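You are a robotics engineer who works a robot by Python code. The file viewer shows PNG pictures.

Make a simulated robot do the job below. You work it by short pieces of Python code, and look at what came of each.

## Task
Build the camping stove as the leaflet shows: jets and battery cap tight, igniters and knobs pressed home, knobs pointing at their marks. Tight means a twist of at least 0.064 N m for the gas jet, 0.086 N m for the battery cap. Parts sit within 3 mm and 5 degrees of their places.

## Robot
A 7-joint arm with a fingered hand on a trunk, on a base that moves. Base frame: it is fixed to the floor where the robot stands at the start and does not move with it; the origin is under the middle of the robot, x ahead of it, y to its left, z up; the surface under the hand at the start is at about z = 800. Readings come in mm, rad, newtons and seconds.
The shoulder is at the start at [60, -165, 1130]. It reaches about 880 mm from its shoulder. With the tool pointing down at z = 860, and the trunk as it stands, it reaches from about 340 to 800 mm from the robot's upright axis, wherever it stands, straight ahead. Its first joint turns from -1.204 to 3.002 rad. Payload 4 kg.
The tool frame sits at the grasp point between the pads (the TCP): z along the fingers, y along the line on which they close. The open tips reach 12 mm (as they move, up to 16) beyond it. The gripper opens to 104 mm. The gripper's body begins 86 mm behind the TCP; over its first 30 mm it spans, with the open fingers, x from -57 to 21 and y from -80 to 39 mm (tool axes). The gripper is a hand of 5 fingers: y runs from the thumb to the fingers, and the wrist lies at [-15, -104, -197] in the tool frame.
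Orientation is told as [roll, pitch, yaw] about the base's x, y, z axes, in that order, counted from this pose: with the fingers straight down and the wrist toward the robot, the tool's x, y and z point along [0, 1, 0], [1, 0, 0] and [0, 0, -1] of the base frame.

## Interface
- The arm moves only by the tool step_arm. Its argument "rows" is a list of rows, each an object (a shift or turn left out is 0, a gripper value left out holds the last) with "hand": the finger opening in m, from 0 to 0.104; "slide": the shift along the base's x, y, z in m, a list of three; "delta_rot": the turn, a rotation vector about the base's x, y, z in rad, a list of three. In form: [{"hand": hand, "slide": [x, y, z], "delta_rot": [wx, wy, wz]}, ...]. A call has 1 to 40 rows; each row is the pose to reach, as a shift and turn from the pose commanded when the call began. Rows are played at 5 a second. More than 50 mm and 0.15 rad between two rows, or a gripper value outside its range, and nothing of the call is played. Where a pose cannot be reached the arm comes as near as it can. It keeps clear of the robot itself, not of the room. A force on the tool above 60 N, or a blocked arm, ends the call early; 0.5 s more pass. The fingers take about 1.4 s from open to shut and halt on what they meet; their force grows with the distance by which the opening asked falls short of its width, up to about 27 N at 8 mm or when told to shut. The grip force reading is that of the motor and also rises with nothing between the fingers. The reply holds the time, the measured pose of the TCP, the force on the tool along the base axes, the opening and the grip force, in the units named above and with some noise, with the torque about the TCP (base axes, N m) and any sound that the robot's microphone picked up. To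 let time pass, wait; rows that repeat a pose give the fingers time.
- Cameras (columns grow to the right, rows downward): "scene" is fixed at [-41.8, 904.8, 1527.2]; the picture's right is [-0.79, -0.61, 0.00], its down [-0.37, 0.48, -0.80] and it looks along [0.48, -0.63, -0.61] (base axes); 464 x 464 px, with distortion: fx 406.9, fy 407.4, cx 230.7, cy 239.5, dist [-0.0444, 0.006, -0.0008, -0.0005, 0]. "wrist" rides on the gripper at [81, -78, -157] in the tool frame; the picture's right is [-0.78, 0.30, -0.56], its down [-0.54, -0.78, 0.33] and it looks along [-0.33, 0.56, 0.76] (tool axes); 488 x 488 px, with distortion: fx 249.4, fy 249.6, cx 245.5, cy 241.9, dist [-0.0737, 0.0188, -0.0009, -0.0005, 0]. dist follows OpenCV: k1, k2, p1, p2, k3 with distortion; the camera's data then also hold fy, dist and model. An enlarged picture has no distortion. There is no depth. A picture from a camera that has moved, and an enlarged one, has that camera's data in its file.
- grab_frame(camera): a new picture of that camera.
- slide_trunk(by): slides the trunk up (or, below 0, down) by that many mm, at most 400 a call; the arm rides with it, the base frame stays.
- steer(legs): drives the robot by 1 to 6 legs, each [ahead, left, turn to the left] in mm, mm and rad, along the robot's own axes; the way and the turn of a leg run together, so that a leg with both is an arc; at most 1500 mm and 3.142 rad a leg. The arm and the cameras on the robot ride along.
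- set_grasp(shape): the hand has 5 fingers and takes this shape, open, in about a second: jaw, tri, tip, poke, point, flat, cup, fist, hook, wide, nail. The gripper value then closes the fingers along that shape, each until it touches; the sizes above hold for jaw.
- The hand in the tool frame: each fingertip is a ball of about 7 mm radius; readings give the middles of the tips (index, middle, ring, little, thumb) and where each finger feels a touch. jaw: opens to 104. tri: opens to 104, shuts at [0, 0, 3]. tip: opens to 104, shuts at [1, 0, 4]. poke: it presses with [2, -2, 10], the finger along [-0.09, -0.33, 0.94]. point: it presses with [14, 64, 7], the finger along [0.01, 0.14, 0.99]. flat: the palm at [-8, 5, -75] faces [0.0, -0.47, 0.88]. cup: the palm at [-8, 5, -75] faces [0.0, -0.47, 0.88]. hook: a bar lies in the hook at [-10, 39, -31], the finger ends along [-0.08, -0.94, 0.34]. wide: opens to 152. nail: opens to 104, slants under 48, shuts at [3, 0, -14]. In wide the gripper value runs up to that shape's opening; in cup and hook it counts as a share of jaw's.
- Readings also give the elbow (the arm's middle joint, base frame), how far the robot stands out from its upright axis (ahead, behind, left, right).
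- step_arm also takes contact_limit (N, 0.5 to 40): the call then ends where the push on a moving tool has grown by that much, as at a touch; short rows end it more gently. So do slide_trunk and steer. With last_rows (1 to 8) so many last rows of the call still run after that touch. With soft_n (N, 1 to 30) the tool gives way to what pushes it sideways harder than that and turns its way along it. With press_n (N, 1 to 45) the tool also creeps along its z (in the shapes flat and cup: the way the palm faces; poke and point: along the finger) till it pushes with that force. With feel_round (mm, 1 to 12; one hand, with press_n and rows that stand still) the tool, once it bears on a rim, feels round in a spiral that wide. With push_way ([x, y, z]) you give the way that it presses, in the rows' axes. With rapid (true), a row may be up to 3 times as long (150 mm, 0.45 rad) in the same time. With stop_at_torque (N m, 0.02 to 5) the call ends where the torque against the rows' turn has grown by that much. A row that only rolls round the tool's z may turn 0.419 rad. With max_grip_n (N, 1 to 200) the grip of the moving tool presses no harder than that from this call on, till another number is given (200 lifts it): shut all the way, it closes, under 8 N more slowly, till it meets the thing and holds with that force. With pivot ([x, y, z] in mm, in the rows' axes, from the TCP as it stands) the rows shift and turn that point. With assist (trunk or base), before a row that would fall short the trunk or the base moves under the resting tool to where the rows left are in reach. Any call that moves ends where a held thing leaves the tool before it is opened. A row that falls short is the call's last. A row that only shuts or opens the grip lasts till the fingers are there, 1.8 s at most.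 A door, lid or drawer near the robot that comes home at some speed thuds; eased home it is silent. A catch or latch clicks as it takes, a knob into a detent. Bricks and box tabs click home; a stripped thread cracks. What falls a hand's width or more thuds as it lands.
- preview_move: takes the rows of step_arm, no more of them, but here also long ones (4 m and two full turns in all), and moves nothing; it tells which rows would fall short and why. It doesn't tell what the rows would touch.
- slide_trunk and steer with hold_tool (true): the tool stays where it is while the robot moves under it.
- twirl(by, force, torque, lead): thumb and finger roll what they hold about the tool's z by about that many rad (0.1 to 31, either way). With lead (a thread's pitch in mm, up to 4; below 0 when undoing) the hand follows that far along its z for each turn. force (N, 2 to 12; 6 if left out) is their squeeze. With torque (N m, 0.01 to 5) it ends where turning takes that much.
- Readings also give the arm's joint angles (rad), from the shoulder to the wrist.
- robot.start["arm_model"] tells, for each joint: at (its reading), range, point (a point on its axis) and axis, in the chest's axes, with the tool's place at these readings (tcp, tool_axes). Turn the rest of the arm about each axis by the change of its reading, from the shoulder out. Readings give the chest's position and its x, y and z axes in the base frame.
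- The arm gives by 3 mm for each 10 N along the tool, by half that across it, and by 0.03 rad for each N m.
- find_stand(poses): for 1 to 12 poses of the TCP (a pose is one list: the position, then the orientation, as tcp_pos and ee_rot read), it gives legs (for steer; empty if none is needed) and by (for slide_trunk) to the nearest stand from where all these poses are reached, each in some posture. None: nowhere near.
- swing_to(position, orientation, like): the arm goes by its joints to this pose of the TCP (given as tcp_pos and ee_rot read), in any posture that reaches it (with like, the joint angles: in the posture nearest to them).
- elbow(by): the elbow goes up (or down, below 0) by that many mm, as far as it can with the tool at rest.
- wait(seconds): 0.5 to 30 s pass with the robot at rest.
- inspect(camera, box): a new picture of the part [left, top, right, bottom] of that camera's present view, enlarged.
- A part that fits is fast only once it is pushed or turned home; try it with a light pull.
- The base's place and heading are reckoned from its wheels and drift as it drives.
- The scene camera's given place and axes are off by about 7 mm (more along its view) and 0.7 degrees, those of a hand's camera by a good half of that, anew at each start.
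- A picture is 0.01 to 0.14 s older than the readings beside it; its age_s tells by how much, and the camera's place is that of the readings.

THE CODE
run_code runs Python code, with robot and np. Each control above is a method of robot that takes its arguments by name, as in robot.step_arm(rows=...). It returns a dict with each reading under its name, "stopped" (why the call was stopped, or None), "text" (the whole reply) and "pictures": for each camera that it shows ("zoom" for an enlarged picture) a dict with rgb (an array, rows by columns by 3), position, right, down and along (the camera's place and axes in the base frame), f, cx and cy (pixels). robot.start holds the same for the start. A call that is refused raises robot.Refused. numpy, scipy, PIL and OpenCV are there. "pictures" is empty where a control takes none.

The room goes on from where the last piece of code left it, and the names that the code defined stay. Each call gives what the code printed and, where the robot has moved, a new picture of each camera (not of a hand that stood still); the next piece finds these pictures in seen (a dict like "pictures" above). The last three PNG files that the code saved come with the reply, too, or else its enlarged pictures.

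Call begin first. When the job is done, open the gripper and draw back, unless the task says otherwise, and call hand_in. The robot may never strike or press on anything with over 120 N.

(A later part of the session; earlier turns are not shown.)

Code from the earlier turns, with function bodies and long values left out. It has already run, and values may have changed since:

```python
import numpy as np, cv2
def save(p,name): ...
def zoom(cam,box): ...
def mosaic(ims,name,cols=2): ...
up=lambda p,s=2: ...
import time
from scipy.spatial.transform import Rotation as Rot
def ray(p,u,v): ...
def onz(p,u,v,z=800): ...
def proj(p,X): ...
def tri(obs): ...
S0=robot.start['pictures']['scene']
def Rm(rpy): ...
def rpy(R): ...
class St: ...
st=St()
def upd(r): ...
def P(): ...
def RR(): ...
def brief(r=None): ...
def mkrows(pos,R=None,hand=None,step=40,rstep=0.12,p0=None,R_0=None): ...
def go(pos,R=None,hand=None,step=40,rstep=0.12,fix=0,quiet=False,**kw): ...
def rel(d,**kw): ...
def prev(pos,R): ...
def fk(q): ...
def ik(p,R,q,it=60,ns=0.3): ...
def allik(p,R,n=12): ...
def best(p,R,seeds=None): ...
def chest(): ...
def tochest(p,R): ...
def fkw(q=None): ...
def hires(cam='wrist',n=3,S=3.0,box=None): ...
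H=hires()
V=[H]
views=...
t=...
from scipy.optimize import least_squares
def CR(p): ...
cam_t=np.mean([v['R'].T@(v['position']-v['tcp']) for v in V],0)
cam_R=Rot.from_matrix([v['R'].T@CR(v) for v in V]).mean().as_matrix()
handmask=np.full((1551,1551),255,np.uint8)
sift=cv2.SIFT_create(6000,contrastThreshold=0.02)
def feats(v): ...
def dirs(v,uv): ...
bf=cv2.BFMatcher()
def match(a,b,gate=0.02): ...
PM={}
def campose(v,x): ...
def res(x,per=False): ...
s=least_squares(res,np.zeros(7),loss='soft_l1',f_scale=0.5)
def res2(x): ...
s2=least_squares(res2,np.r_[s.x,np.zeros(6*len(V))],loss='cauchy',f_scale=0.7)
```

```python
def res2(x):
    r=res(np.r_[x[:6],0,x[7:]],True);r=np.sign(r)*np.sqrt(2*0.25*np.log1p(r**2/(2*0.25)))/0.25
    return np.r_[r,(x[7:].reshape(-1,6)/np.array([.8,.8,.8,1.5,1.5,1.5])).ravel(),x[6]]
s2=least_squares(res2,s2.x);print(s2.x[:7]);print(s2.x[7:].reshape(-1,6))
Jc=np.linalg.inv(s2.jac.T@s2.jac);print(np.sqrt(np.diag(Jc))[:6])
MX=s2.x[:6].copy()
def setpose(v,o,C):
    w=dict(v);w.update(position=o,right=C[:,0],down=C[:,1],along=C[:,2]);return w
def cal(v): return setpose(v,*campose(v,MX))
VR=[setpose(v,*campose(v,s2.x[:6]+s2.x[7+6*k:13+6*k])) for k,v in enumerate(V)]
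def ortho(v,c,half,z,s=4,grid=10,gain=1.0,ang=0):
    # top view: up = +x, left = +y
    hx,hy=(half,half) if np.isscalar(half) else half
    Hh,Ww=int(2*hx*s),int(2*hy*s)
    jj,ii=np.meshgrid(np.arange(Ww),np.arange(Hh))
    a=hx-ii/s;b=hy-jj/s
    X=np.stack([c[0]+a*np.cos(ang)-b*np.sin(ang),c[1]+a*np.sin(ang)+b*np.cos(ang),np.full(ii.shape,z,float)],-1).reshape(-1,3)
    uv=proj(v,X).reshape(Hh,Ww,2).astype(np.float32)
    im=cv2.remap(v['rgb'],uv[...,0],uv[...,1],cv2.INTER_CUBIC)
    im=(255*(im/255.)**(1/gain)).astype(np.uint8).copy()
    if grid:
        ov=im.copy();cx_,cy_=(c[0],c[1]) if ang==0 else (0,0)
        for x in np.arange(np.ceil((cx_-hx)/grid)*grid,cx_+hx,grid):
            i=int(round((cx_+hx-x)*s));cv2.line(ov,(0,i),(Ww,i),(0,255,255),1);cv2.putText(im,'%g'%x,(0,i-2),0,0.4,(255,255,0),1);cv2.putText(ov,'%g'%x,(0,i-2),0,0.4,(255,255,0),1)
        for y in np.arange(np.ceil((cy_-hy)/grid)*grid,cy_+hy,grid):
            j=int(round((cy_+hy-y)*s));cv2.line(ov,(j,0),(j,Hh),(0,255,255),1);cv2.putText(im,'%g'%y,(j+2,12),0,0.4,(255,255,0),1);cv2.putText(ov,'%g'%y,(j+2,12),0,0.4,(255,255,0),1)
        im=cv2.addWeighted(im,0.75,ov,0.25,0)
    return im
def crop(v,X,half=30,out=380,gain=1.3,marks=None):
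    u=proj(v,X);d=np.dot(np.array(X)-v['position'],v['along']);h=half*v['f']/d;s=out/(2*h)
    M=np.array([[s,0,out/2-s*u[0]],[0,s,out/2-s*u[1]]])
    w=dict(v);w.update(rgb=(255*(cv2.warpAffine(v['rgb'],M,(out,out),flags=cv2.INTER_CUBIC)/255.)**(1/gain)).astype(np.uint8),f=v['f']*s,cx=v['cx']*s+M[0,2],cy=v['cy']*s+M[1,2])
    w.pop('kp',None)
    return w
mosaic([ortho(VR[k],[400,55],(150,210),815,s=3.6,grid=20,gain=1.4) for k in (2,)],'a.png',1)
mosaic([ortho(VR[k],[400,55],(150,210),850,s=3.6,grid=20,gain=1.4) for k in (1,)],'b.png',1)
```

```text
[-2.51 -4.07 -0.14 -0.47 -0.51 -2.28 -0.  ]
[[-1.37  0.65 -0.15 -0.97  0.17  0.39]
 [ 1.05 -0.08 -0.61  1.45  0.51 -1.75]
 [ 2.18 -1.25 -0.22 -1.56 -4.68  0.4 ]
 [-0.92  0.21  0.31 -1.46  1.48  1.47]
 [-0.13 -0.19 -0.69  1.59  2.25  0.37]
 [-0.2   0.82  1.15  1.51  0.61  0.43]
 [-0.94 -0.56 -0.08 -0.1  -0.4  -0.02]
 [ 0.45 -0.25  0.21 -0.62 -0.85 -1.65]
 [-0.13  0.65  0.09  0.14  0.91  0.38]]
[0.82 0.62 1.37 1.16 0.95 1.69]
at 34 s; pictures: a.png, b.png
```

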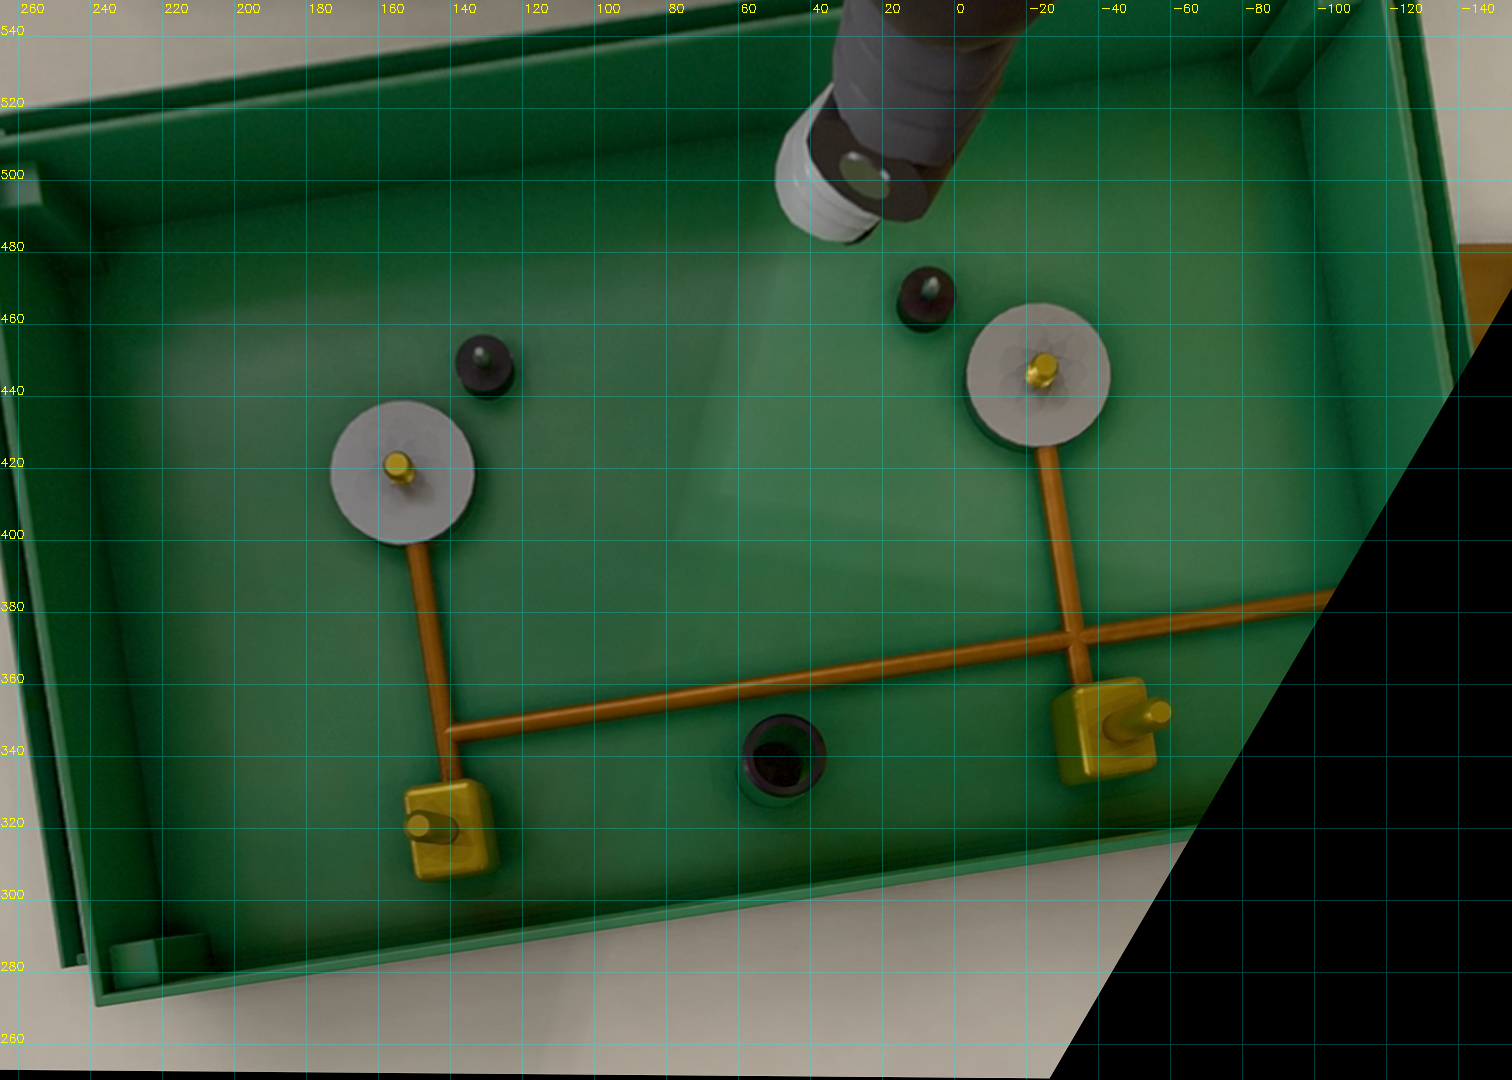

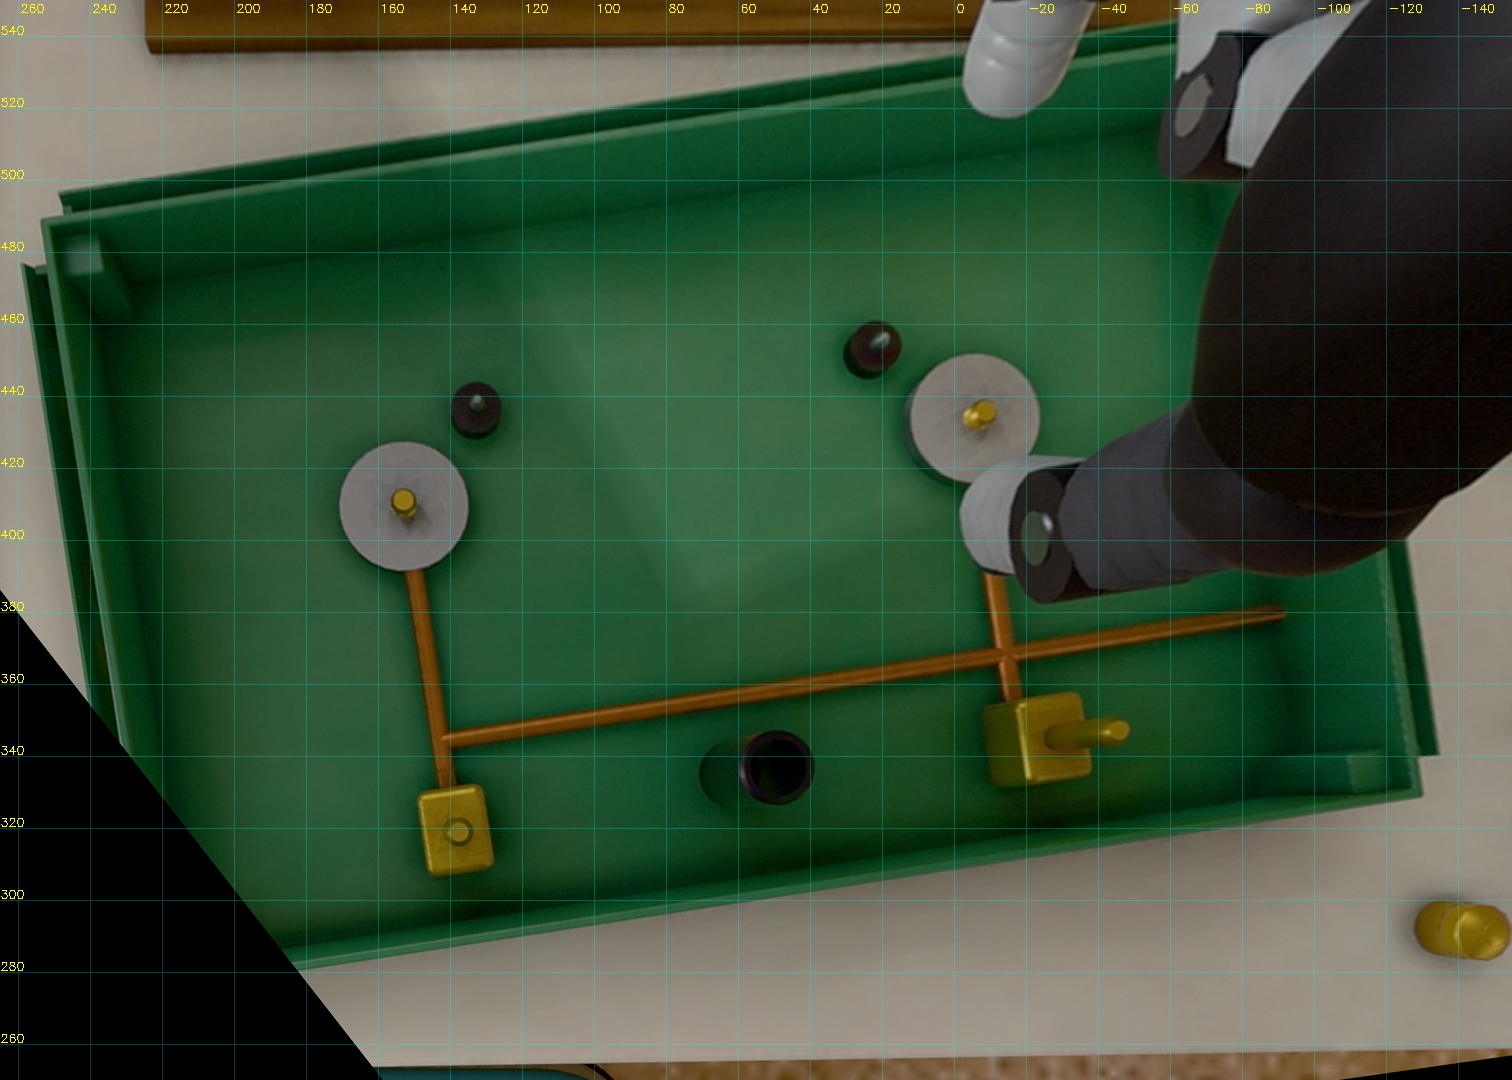

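```python
from scipy.ndimage import map_coordinates, gaussian_filter1d
def visible(v,uv):
    h,w=v['rgb'].shape[:2]
    ok=(uv[:,0]>6)&(uv[:,0]<w-7)&(uv[:,1]>6)&(uv[:,1]<h-7)
    if h==1551:
        ok[ok]&=handmask[uv[ok,1].astype(int),uv[ok,0].astype(int)]>0
    return ok
def edges(v,X,T,rng_=6,thr=3):
    X=np.array(X,float);uv=proj(v,X);u2=proj(v,X+0.2*T);t=u2-uv;t/=np.linalg.norm(t,axis=1)[:,None]+1e-9;n=np.c_[-t[:,1],t[:,0]]
    ok=visible(v,uv)&((X-v['position'])@v['along']>20)
    if 'fl' not in v or v['fl'].shape[:2]!=v['rgb'].shape[:2] or v.get('flid')!=id(v['rgb']):
        v['fl']=cv2.GaussianBlur(255*(v['rgb'].astype(np.float32)/255)**0.8,(0,0),0.7);v['flid']=id(v['rgb'])
    s=np.arange(-rng_-2,rng_+2.01,0.25)
    pts=uv[:,None,:]+s[None,:,None]*n[:,None,:]
    prof=np.stack([map_coordinates(v['fl'][...,c],[pts[...,1],pts[...,0]],order=1,mode='nearest') for c in range(3)],-1)
    g=np.linalg.norm(gaussian_filter1d(prof,2,axis=1,order=1),axis=-1)*4
    g=g*np.exp(-0.5*(s/(1.5*rng_))**2);g[:,:8]=0;g[:,-8:]=0
    k=g.argmax(1);ok&=(g.max(1)>thr)&(k>8)&(k<len(s)-9)
    return ok,uv+s[k][:,None]*n,n
AA=np.linspace(0,2*np.pi,48,endpoint=False)
def circ(c,r,a=AA): return np.c_[c[0]+r*np.cos(a),c[1]+r*np.sin(a),np.full(len(a),c[2])],np.c_[-np.sin(a),np.cos(a),0*a]
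def fitcirc(views,c,r,rs=(8,4,2.5),fixz=False,fixr=False,verbose=True):
    x=np.r_[c,r].astype(float);x0=x.copy()
    for g in rs:
        E=[edges(v,*circ(x[:3],x[3]),g) for v in views]
        def f(y):
            X,_=circ(y[:3],y[3]);return np.concatenate([((proj(v,X)-e)*n).sum(1)[ok] for v,(ok,e,n) in zip(views,E)]+[[(y[2]-x0[2])*(100 if fixz else 0.01),(y[3]-x0[3])*(100 if fixr else 0.01)]])
        s=least_squares(f,x,loss='cauchy',f_scale=max(0.4,g/5));x=s.x
    if verbose: print(x,'n',len(s.fun),'med',round(np.median(np.abs(s.fun)),2))
    return x
def draw(v,items,col=(0,255,255)):
    im=v['rgb'].copy()
    for it in items:
        X=circ(it[:3],it[3],np.linspace(0,2*np.pi,24,endpoint=False))[0] if np.ndim(it)==1 and len(it)==4 else np.atleast_2d(it)
        for u in np.atleast_2d(proj(v,X)): cv2.circle(im,(int(round(u[0]*16)),int(round(u[1]*16))),14,col,-1,cv2.LINE_AA,4)
    return im
def otri(lst):
    obs=[(VR[k],*proj(VR[k],p)) for k,p in lst];return tri(obs)
init=dict(discL=([(2,[419,153.5,815]),(1,[409.5,153,850])],20),discR=([(2,[446,-23.3,815]),(1,[434,-5.5,850])],20),
 studL=([(2,[421,155,815]),(1,[411,153,850])],3.3),studR=([(2,[448.5,-25,815]),(1,[436,-8.5,850])],3.3),
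 sockL=([(2,[449,130.7,815]),(1,[437,132.7,850])],8),sockR=([(2,[468,7.5,815]),(1,[454,21.7,850])],8),
 stemL=([(2,[321,149,815]),(1,[319,138,850])],3),stemR=([(2,[352.5,-57.3,815]),(1,[347,-46,850])],3),
 batt=([(2,[340.3,47.3,815]),(1,[337,49.3,850])],10))
F={}
for n,(l,r) in init.items():
    X,e=otri(l);print(n,X,np.round(e,2),end=' -> ')
    F[n]=fitcirc(VR,X,r,rs=(6,4,2.5) if r>7 else (3,2.5))
ims=[]
for k in (0,1,3,6):
    for n in ('discL','discR','batt','stemL'):
        ims.append(draw(crop(VR[k],F[n][:3],45 if 'disc' in n else 25,gain=1.5),list(F.values())))
mosaic(ims,'a.png',4)
```

```text
discL [418.95 153.5  815.02] [0.04 0.04] -> [419.76 153.52 811.61  20.03] n 312 med 0.22
discR [447.92 -24.68 809.97] [0.1 0.1] -> [446.83 -23.79 812.78  19.98] n 343 med 0.24
studL [418.78 153.41 821.66] [0.02 0.02] -> [419.94 153.74 818.83   3.23] n 290 med 0.46
studR [447.31 -24.17 817.86] [0.02 0.02] -> [447.51 -23.81 817.93   3.51] n 342 med 0.45
sockL [449.86 130.96 813.3 ] [0.15 0.15] -> [450.08 131.02 812.73   7.89] n 384 med 0.38
sockR [469.15   7.03 812.66] [0.05 0.05] -> [469.34   6.92 809.4    8.51] n 329 med 0.8
stemL [319.19 138.4  862.78] [0.04 0.04] -> [319.12 138.32 861.24   2.58] n 262 med 0.49
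stemR [346.46 -40.02 860.04] [0.22 0.22] -> [346.39 -39.45 860.32   2.56] n 379 med 0.37
batt [336.83  50.15 852.71] [0.06 0.06] -> [336.7   49.93 851.77  10.4 ] n 337 med 0.42
at 34 s; pictures: a.png
```

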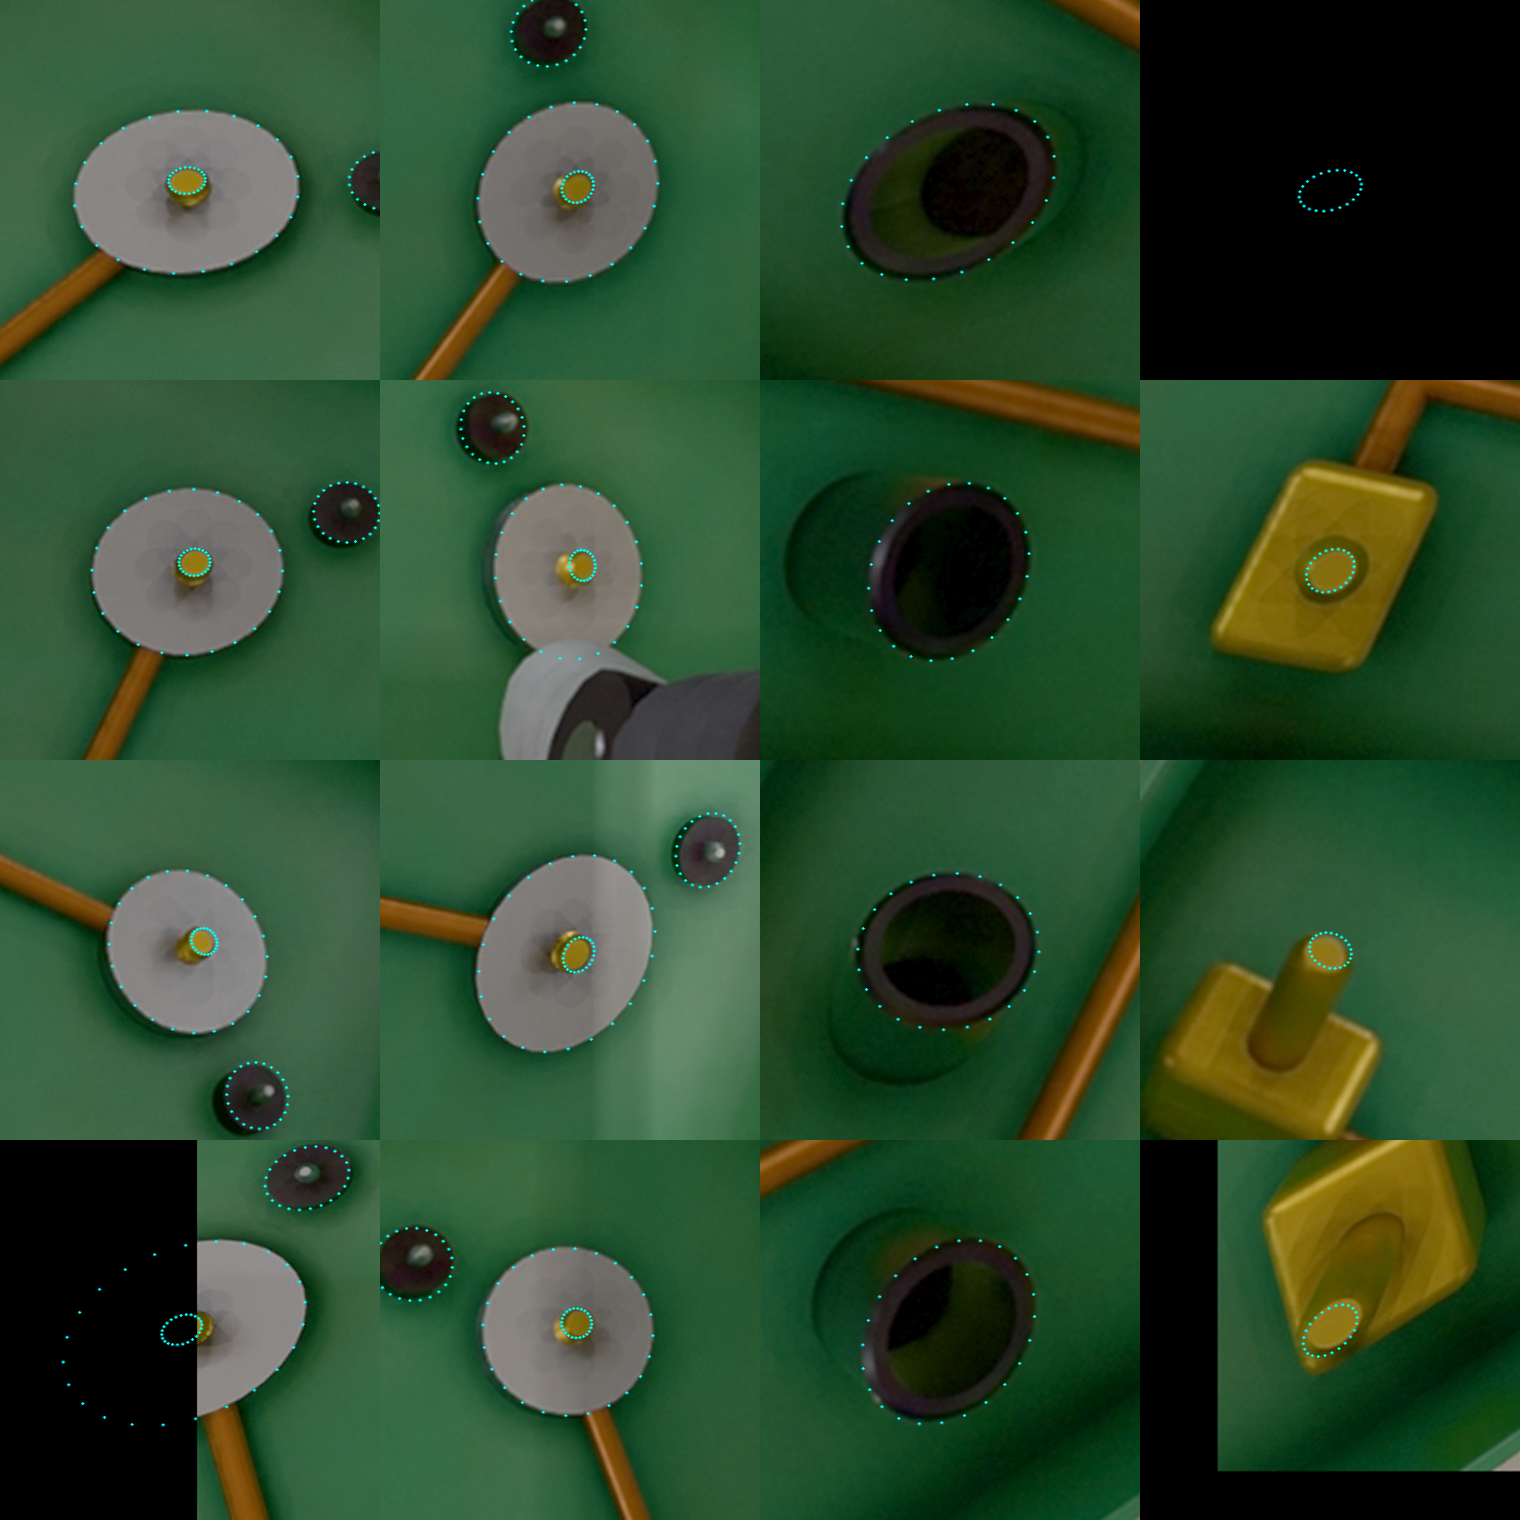

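```python
def seenin(views,X):
    return [k for k,v in enumerate(views) if np.dot(np.array(X)-v['position'],v['along'])>50 and visible(v,np.atleast_2d(proj(v,X)))[0]]
ims=[]
for n,X in dict(jetR=[285,-183,808],ign=[466,-190,825],batt=[468,-258,825],tube=[528,-370,820],orange=[460,-452,820],tubeB=[776,163,825]).items():
    ks=seenin(VR,X);print(n,ks)
    for k in ks[:4]: ims.append(crop(VR[k],X,22 if n=='jetR' else 45,out=300,gain=1.5))
mosaic(ims,'a.png',5)
mosaic([up(zoom('scene',b),1.1) for b in ([200,355,240,395],[220,315,260,355],[340,198,380,238],[300,165,340,205],[305,150,355,200],[150,190,190,230])],'b.png',3)
```

```text
jetR [1, 5, 7, 8]
ign [0, 4, 7, 8]
batt [0, 4, 8]
tube [0]
orange [0, 8]
tubeB [0, 1, 5, 7, 8]
at 34 s; pictures: a.png, b.png
```

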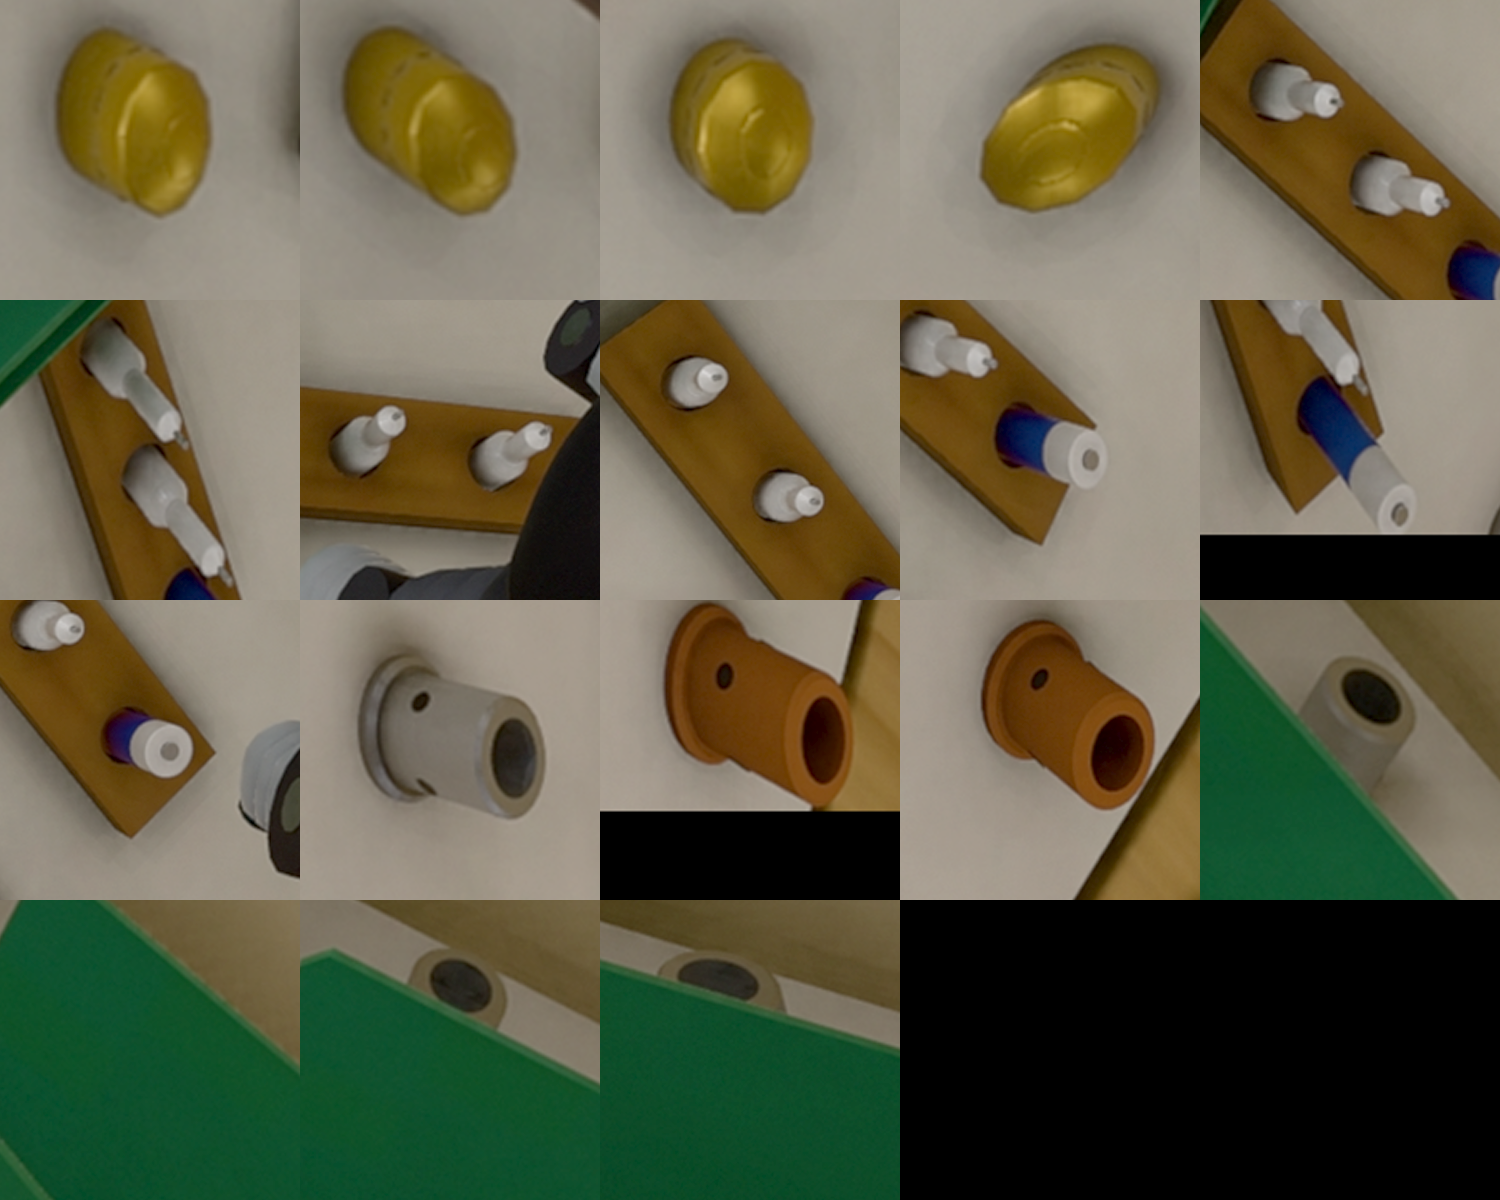

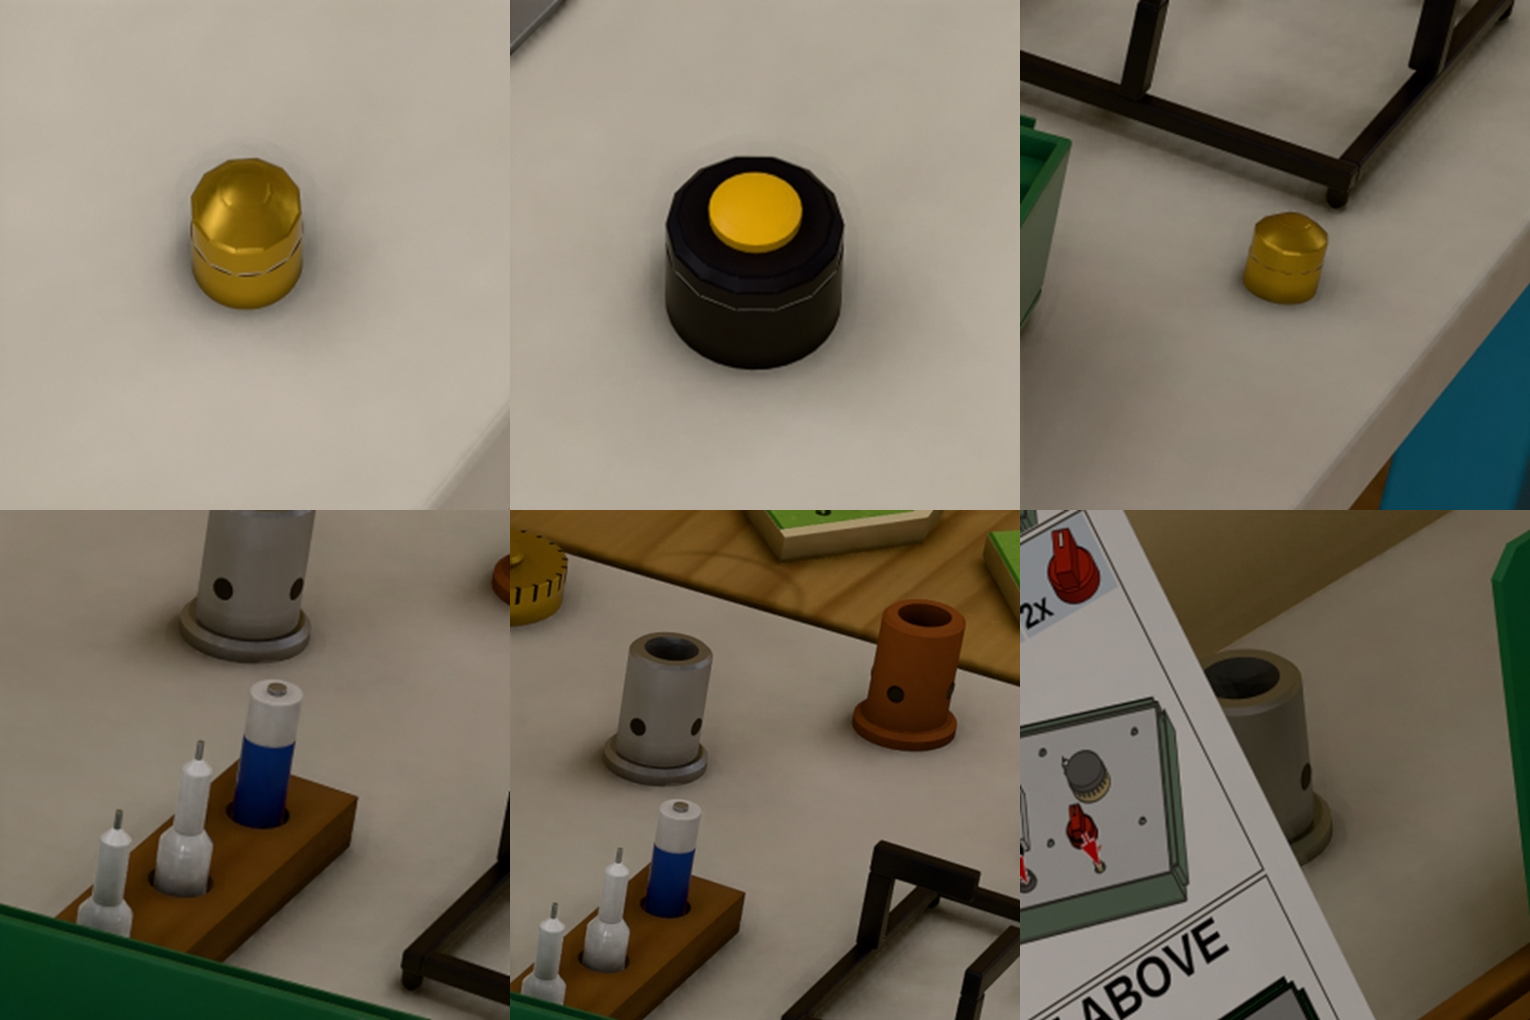

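```python
def sil(v,c,r,z0,z1,n=10,parts='sbt',phi=None):
    # silhouette of an upright cylinder: sides, front bottom arc, back top arc
    d=v['position'][:2]-np.array(c[:2]);D=np.linalg.norm(d);a0=np.arctan2(d[1],d[0]) if phi is None else phi;b=np.arccos(min(r/D,0.99))
    X=[];T=[]
    if 's' in parts:
        for s in (1,-1):
            for z in np.linspace(z0,z1,n+2)[1:-1]: X.append([c[0]+r*np.cos(a0+s*b),c[1]+r*np.sin(a0+s*b),z]);T.append([0,0,1])
    if 'b' in parts:
        x,t=circ([c[0],c[1],z0],r,a0+np.linspace(-b,b,2*n));X+=list(x);T+=list(t)
    if 't' in parts:
        x,t=circ([c[0],c[1],z1],r,a0+np.linspace(b,2*np.pi-b,2*n));X+=list(x);T+=list(t)
    if 'T' in parts:
        x,t=circ([c[0],c[1],z1],r,a0+np.linspace(-b,b,2*n));X+=list(x);T+=list(t)
    return np.array(X,float),np.array(T,float)
def fitmodel(views,model,x0,sig,rs=(10,5,2.5),verbose=True,thr=3):
    x0=np.array(x0,float);x=x0.copy();sig=np.array(sig,float)
    for g in rs:
        E=[edges(v,*model(v,x),g,thr) for v in views]
        def f(y): return np.concatenate([((proj(v,model(v,y)[0])-e)*n).sum(1)[ok] for v,(ok,e,n) in zip(views,E)])
        fs=max(0.4,g/5)
        def ff(y):
            r=f(y);return np.r_[np.sign(r)*np.sqrt(np.log1p((r/fs)**2)),(y-x0)/sig]
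        x=least_squares(ff,x,x_scale=np.minimum(sig,1)).x
    r=f(x)
    if verbose: print(x,'n',len(r),'med',round(float(np.median(np.abs(r))),2))
    return x
cylm=lambda v,x: sil(v,x[:2],x[2],x[3],x[4])
vs=[VR[k] for k in (1,5,7,8)]
xj=fitmodel(vs,cylm,[285,-183,9.5,800,816],[5,5,1,2,3])
mosaic([draw(c,[cylm(c,xj)[0]]) for c in [crop(v,[xj[0],xj[1],808],22) for v in vs]],'a.png',4)
go([xj[0],xj[1],930],[0,0,0],hand=40,fix=1)
go([xj[0],xj[1],850],[0,0,0],hand=40,fix=2)
print(st.r['joint angles'],st.r['fingertips'])
```

```text
[ 287.16 -182.74    8.86  795.88  810.67] n 237 med 0.28
t 36.2 p [287.4, -183.2, 928.6] rot [-0.005, 0.003, 0.003] F [0.0, -0.2, 0.1] T [0.0, 0.0, -0.02] w 37.8 g 0.0 stop None
t 38.2 p [287.7, -183.0, 849.8] rot [0.0, 0.004, 0.003] F [-0.5, 0.5, 0.1] T [-0.02, 0.01, -0.01] w 37.8 g 0.1 stop None
[0.976, 1.567, -1.787, 2.175, 0.204, -0.616, 1.396] [[0.3, 27.3, 4.2], [-9.2, -4.5, -47.1], [-25.8, -7.5, -55.2], [-36.1, -8.3, -61.3], [0.3, -28.0, 2.7]]
at 38 s; pictures: scene, wrist, a.png
```

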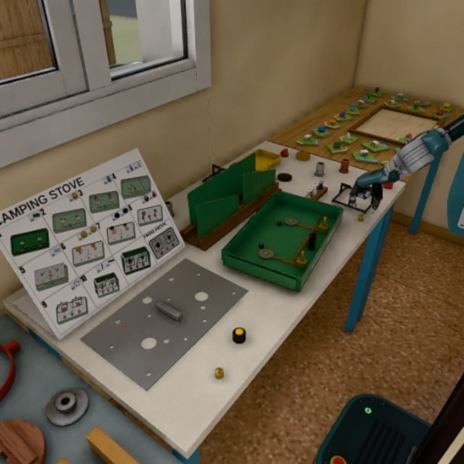

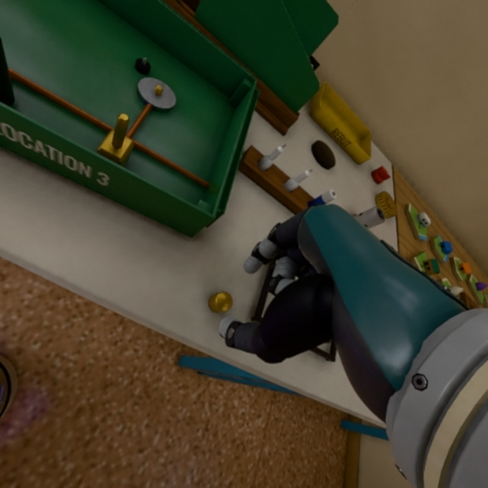

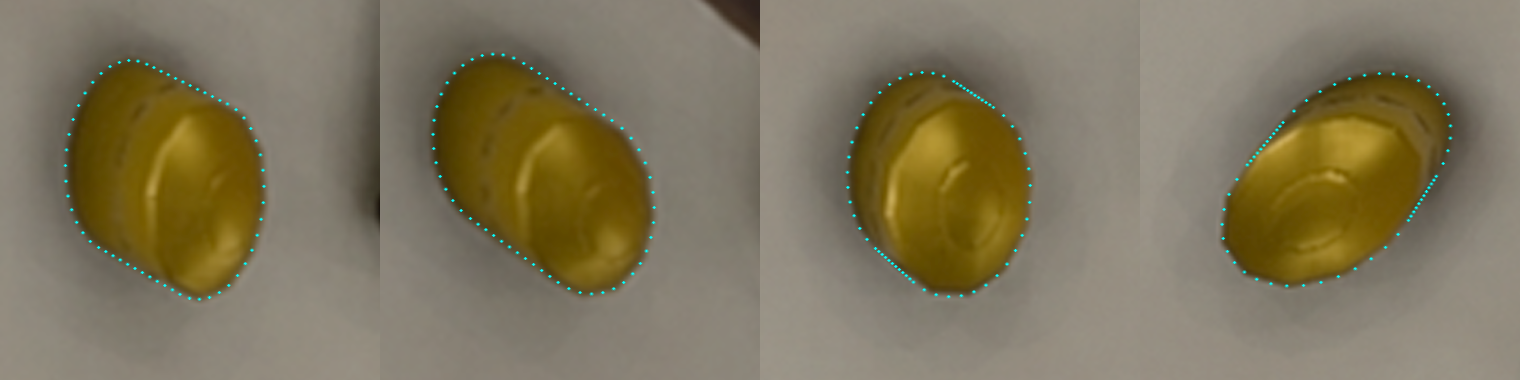

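```python
def curcam():
    R=RR();C=R@cam_R
    return dict(position=P()+R@cam_t,right=C[:,0],down=C[:,1],along=C[:,2],f=249.4,fy=249.6,cx=245.5,cy=241.9,dist=np.array([-0.0737,0.0188,-0.0009,-0.0005,0]))
def look(X,half=30):
    c=cal(curcam());u=proj(c,X);d=np.dot(np.array(X)-c['position'],c['along']);h=max(12,half*249.4/d)
    u=np.clip(u,h,488-h)
    z=zoom('wrist',[u[0]-h,u[1]-h,u[0]+h,u[1]+h]);z=cal(z);z['tcp']=P();z['R']=RR();return z
def slook(X,half=30):
    u=proj(S0,X);d=np.dot(np.array(X)-S0['position'],S0['along']);h=max(8,half*407/d);u=np.clip(u,h,464-h)
    return zoom('scene',[u[0]-h,u[1]-h,u[0]+h,u[1]+h])
def tipsw(): return P()+np.array(st.r['fingertips'])[[0,4]]@RR().T
def ball(v,c,r,n=24):
    d=np.array(c)-v['position'];d/=np.linalg.norm(d);a=np.cross(d,[0,0,1.]);a/=np.linalg.norm(a);b=np.cross(d,a);t=np.linspace(0,2*np.pi,n,endpoint=False)
    return c+r*(np.outer(np.cos(t),a)+np.outer(np.sin(t),b))
def bright(im,g=1.4): return (255*(im/255.)**(1/g)).astype(np.uint8)
r=upd(robot.wait(seconds=0.5));brief()
z=look(P()+[0,0,-15],50);z2=look([xj[0],xj[1],805],20)
print(z['R'].T@(z['position']-z['tcp']))
x2=fitmodel([z2],cylm,xj,[5,5,.01,.01,1],rs=(30,15,6,3))
x3=fitmodel([z2]+vs,cylm,xj,[5,5,1,3,3],rs=(30,15,6,3))
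s_=slook(P()+[0,0,-20],60)
mosaic([bright(draw(z,[ball(z,t,7) for t in tipsw()]+[cylm(z,xj)[0]])),bright(draw(z2,[cylm(z2,x2)[0]])),bright(draw(s_,[ball(s_,t,7) for t in tipsw()]+[cylm(s_,xj)[0]]))],'a.png',3)
```

```text
t 38.7 p [287.7, -182.9, 849.9] rot [-0.002, 0.004, 0.003] F [-0.2, 0.1, -0.7] T [-0.01, -0.02, 0.03] w 37.8 g 0.0 stop None
[  86.29  -76.23 -156.3 ]
[ 286.23 -183.69    8.86  795.88  810.48] n 59 med 0.5
[ 286.8  -184.22    8.83  794.21  809.23] n 282 med 0.65
at 39 s; pictures: scene, wrist, a.png
```

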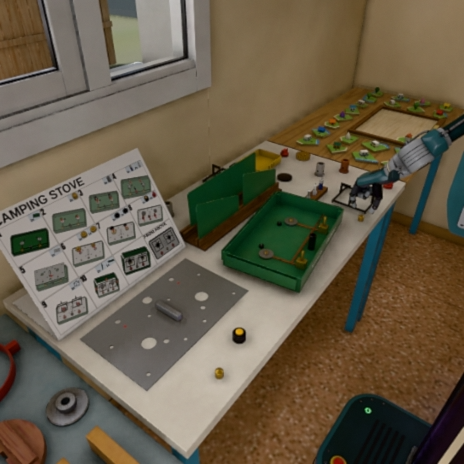

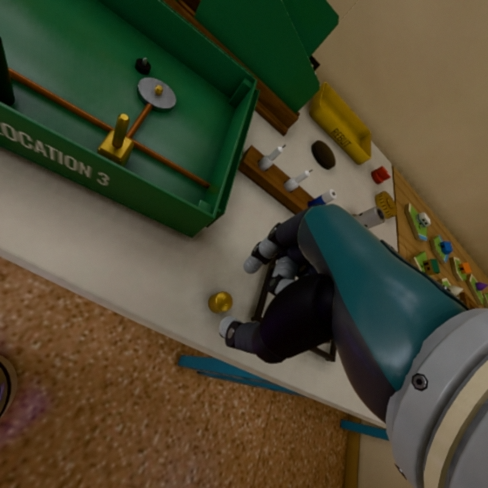

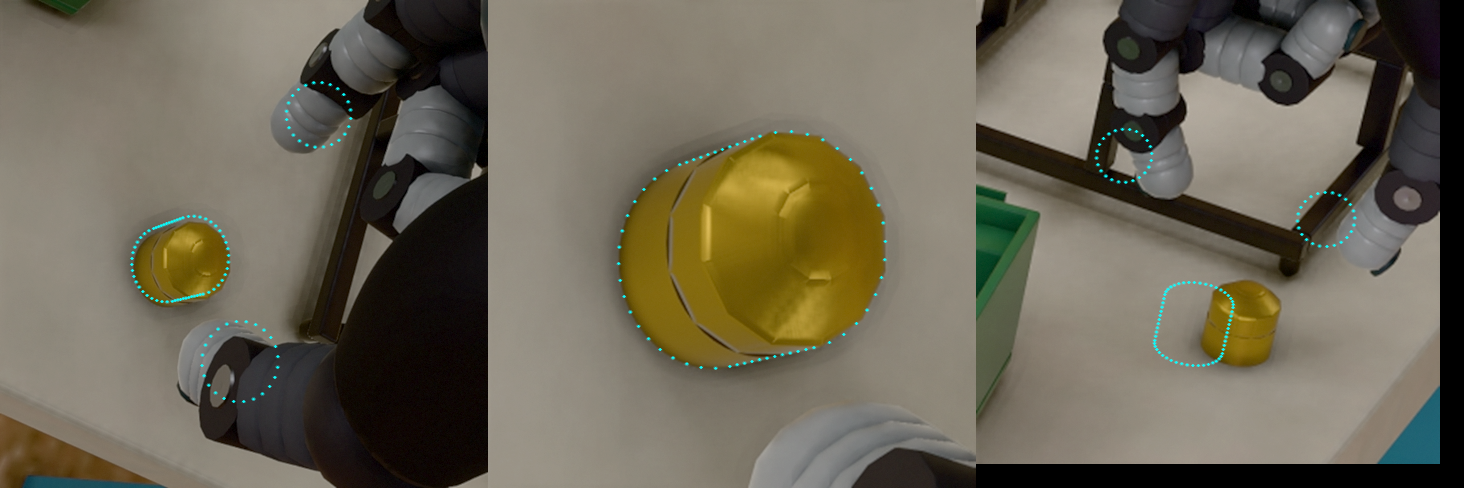

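```python
go([286.5,-183.5,820],[0,0,0],hand=40,fix=1)
r=rel([0,0,-16],step=1.0,contact_limit=3);print(r['text'])
r=upd(robot.wait(seconds=1));print(r['tcp_pos'],r['mean force'],r['fingertips'])
z=look(P(),45);s_=slook(P(),40)
mosaic([bright(draw(z,[ball(z,t,7) for t in tipsw()]+[cylm(z,xj)[0]])),bright(s_['rgb'])],'a.png',2)
```

```text
t 39.9 p [287.4, -184.2, 818.7] rot [0.0, -0.006, 0.004] F [-0.1, 0.3, -0.6] T [0.01, -0.01, 0.01] w 37.8 g 0.1 stop None
t 42.4 p [287.1, -184.5, 812.4] rot [0.0, -0.006, 0.006] F [0.1, 0.4, 0.6] T [0.02, 0.0, 0.01] w 38.1 g 0.0 stop stopped in row 10: the force on the tool changed by as much as was asked; the commanded pose now lies on the row's line, as far along as the tool got
time: 42.4
tcp_pos: [287.1, -184.5, 812.4]
ee_rot: [0.0, -0.006, 0.006]
ft_force: [0.1, 0.4, 0.6]
torque: [0.02, 0.0, 0.01]
width: 38.1
gripper_force: 0.0
shape: tip
fingertips: [[0.3, 27.3, 4.2], [-9.2, -4.5, -47.1], [-25.8, -7.5, -55.2], [-36.1, -8.3, -61.3], [0.3, -28.0, 2.7]]
joint angles: [0.908, 1.492, -1.815, 2.084, 0.021, -0.59, 1.564]
elbow: [9.3, -358.1, 1230.4]
joints allow a turn about the tool's z of: [2.269, -0.349]
trunk travel left (down, up): [-758.0, 152.0]
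robot x, y, heading: [-77.4, 148.6, 0.002]
stands out: [418.0, 240.0, 240.0, 574.0]
chest position: [-78.7, 142.5, 1262.9]
chest axes: [[1.0, -0.0042, -0.0011], [0.0042, 1.0, 0.0038], [0.001, -0.0038, 1.0]]
stopped in row 10: the force on the tool changed by as much as was asked; the commanded pose now lies on the row's line, as far along as the tool got
[286.9, -183.0, 811.5] [-0.01, -0.37, 1.25] [[0.3, 27.3, 4.2], [-9.2, -4.5, -47.1], [-25.8, -7.5, -55.2], [-36.1, -8.3, -61.3], [0.3, -28.0, 2.7]]
at 43 s; pictures: scene, wrist, a.png
```

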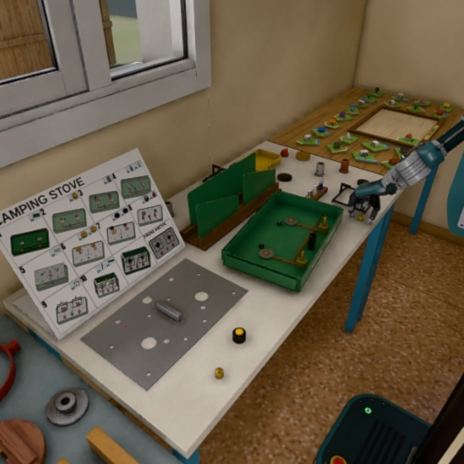

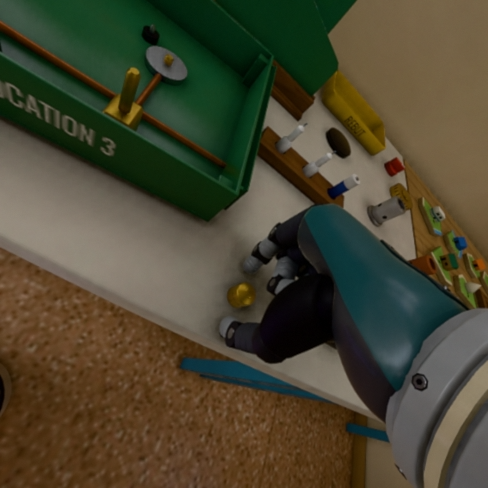

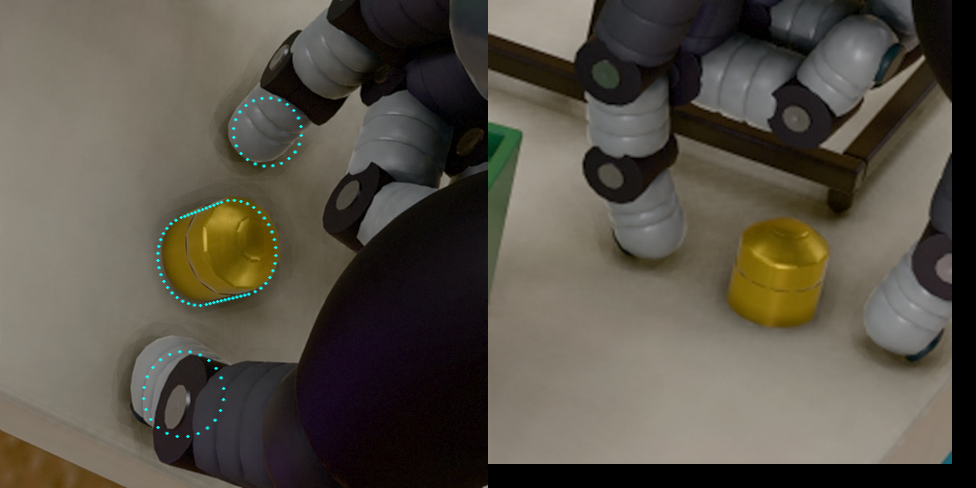

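```python
DZ=4.2
MX[:3]+=cam_R.T@np.array([0,0,-DZ])
for v in VR: v['position']=v['position']+[0,0,DZ]
for n in F: F[n][2]+=DZ
xj[3:]+=DZ
CT_t=cam_t+cam_R@MX[:3];CT_R=cam_R@Rot.from_rotvec(MX[3:]/1000).as_matrix();print(CT_t)
def intool(v): return setpose(v,CT_t,CT_R)
zt=intool(z);ft=np.array(st.r['fingertips'])
a=bright(draw(zt,[ball(zt,ft[0],7),ball(zt,ft[4],7)]))
# scene camera: match leaflet etc. against the wrist views
SH=hires('scene',4,4.0);SH['rgb'].shape
def scal(v): return setpose(v,*campose(v,SX))
pts=[];uvs=[]
ks,ds=feats(SH)
from collections import defaultdict
tr=defaultdict(list)
for k,v in enumerate(VR):
    kv,dv=feats(v)
    for x,y in bf.knnMatch(ds,dv,k=2):
        if x.distance<0.75*y.distance: tr[x.queryIdx].append((v,*kv[x.trainIdx]))
for i,o in tr.items():
    if len(o)>=2:
        X,e=tri(o)
        if max(e)<0.4 and np.linalg.norm(proj(SH,X)-ks[i])<50: pts.append(X);uvs.append(ks[i])
pts=np.array(pts);uvs=np.array(uvs);print(len(pts),pts.min(0),pts.max(0))
s=least_squares(lambda x:np.r_[(proj(setpose(SH,*campose(SH,x)),pts)-uvs).ravel(),x/np.array([7,7,10,12,12,12])*.5],np.zeros(6),loss='soft_l1');SX=s.x;print(SX,np.median(np.abs(s.fun)))
ims=[a]+[bright(draw(c,list(F.values())+[cylm(c,xj)[0]])) for c in [scal(slook(F[n][:3],45)) for n in ('discL','discR','batt','stemL')]+[scal(slook([xj[0],xj[1],808],40))]]
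mosaic(ims,'a.png',3)
```

```text
[  85.9   -75.78 -161.2 ]
245 [-150.06 -934.35   -4.65] [ 756.73  566.11 1045.18]
[-5.98  0.74 16.66  3.17 -0.73 -4.2 ] 0.5304604038730076
at 43 s; pictures: a.png
```

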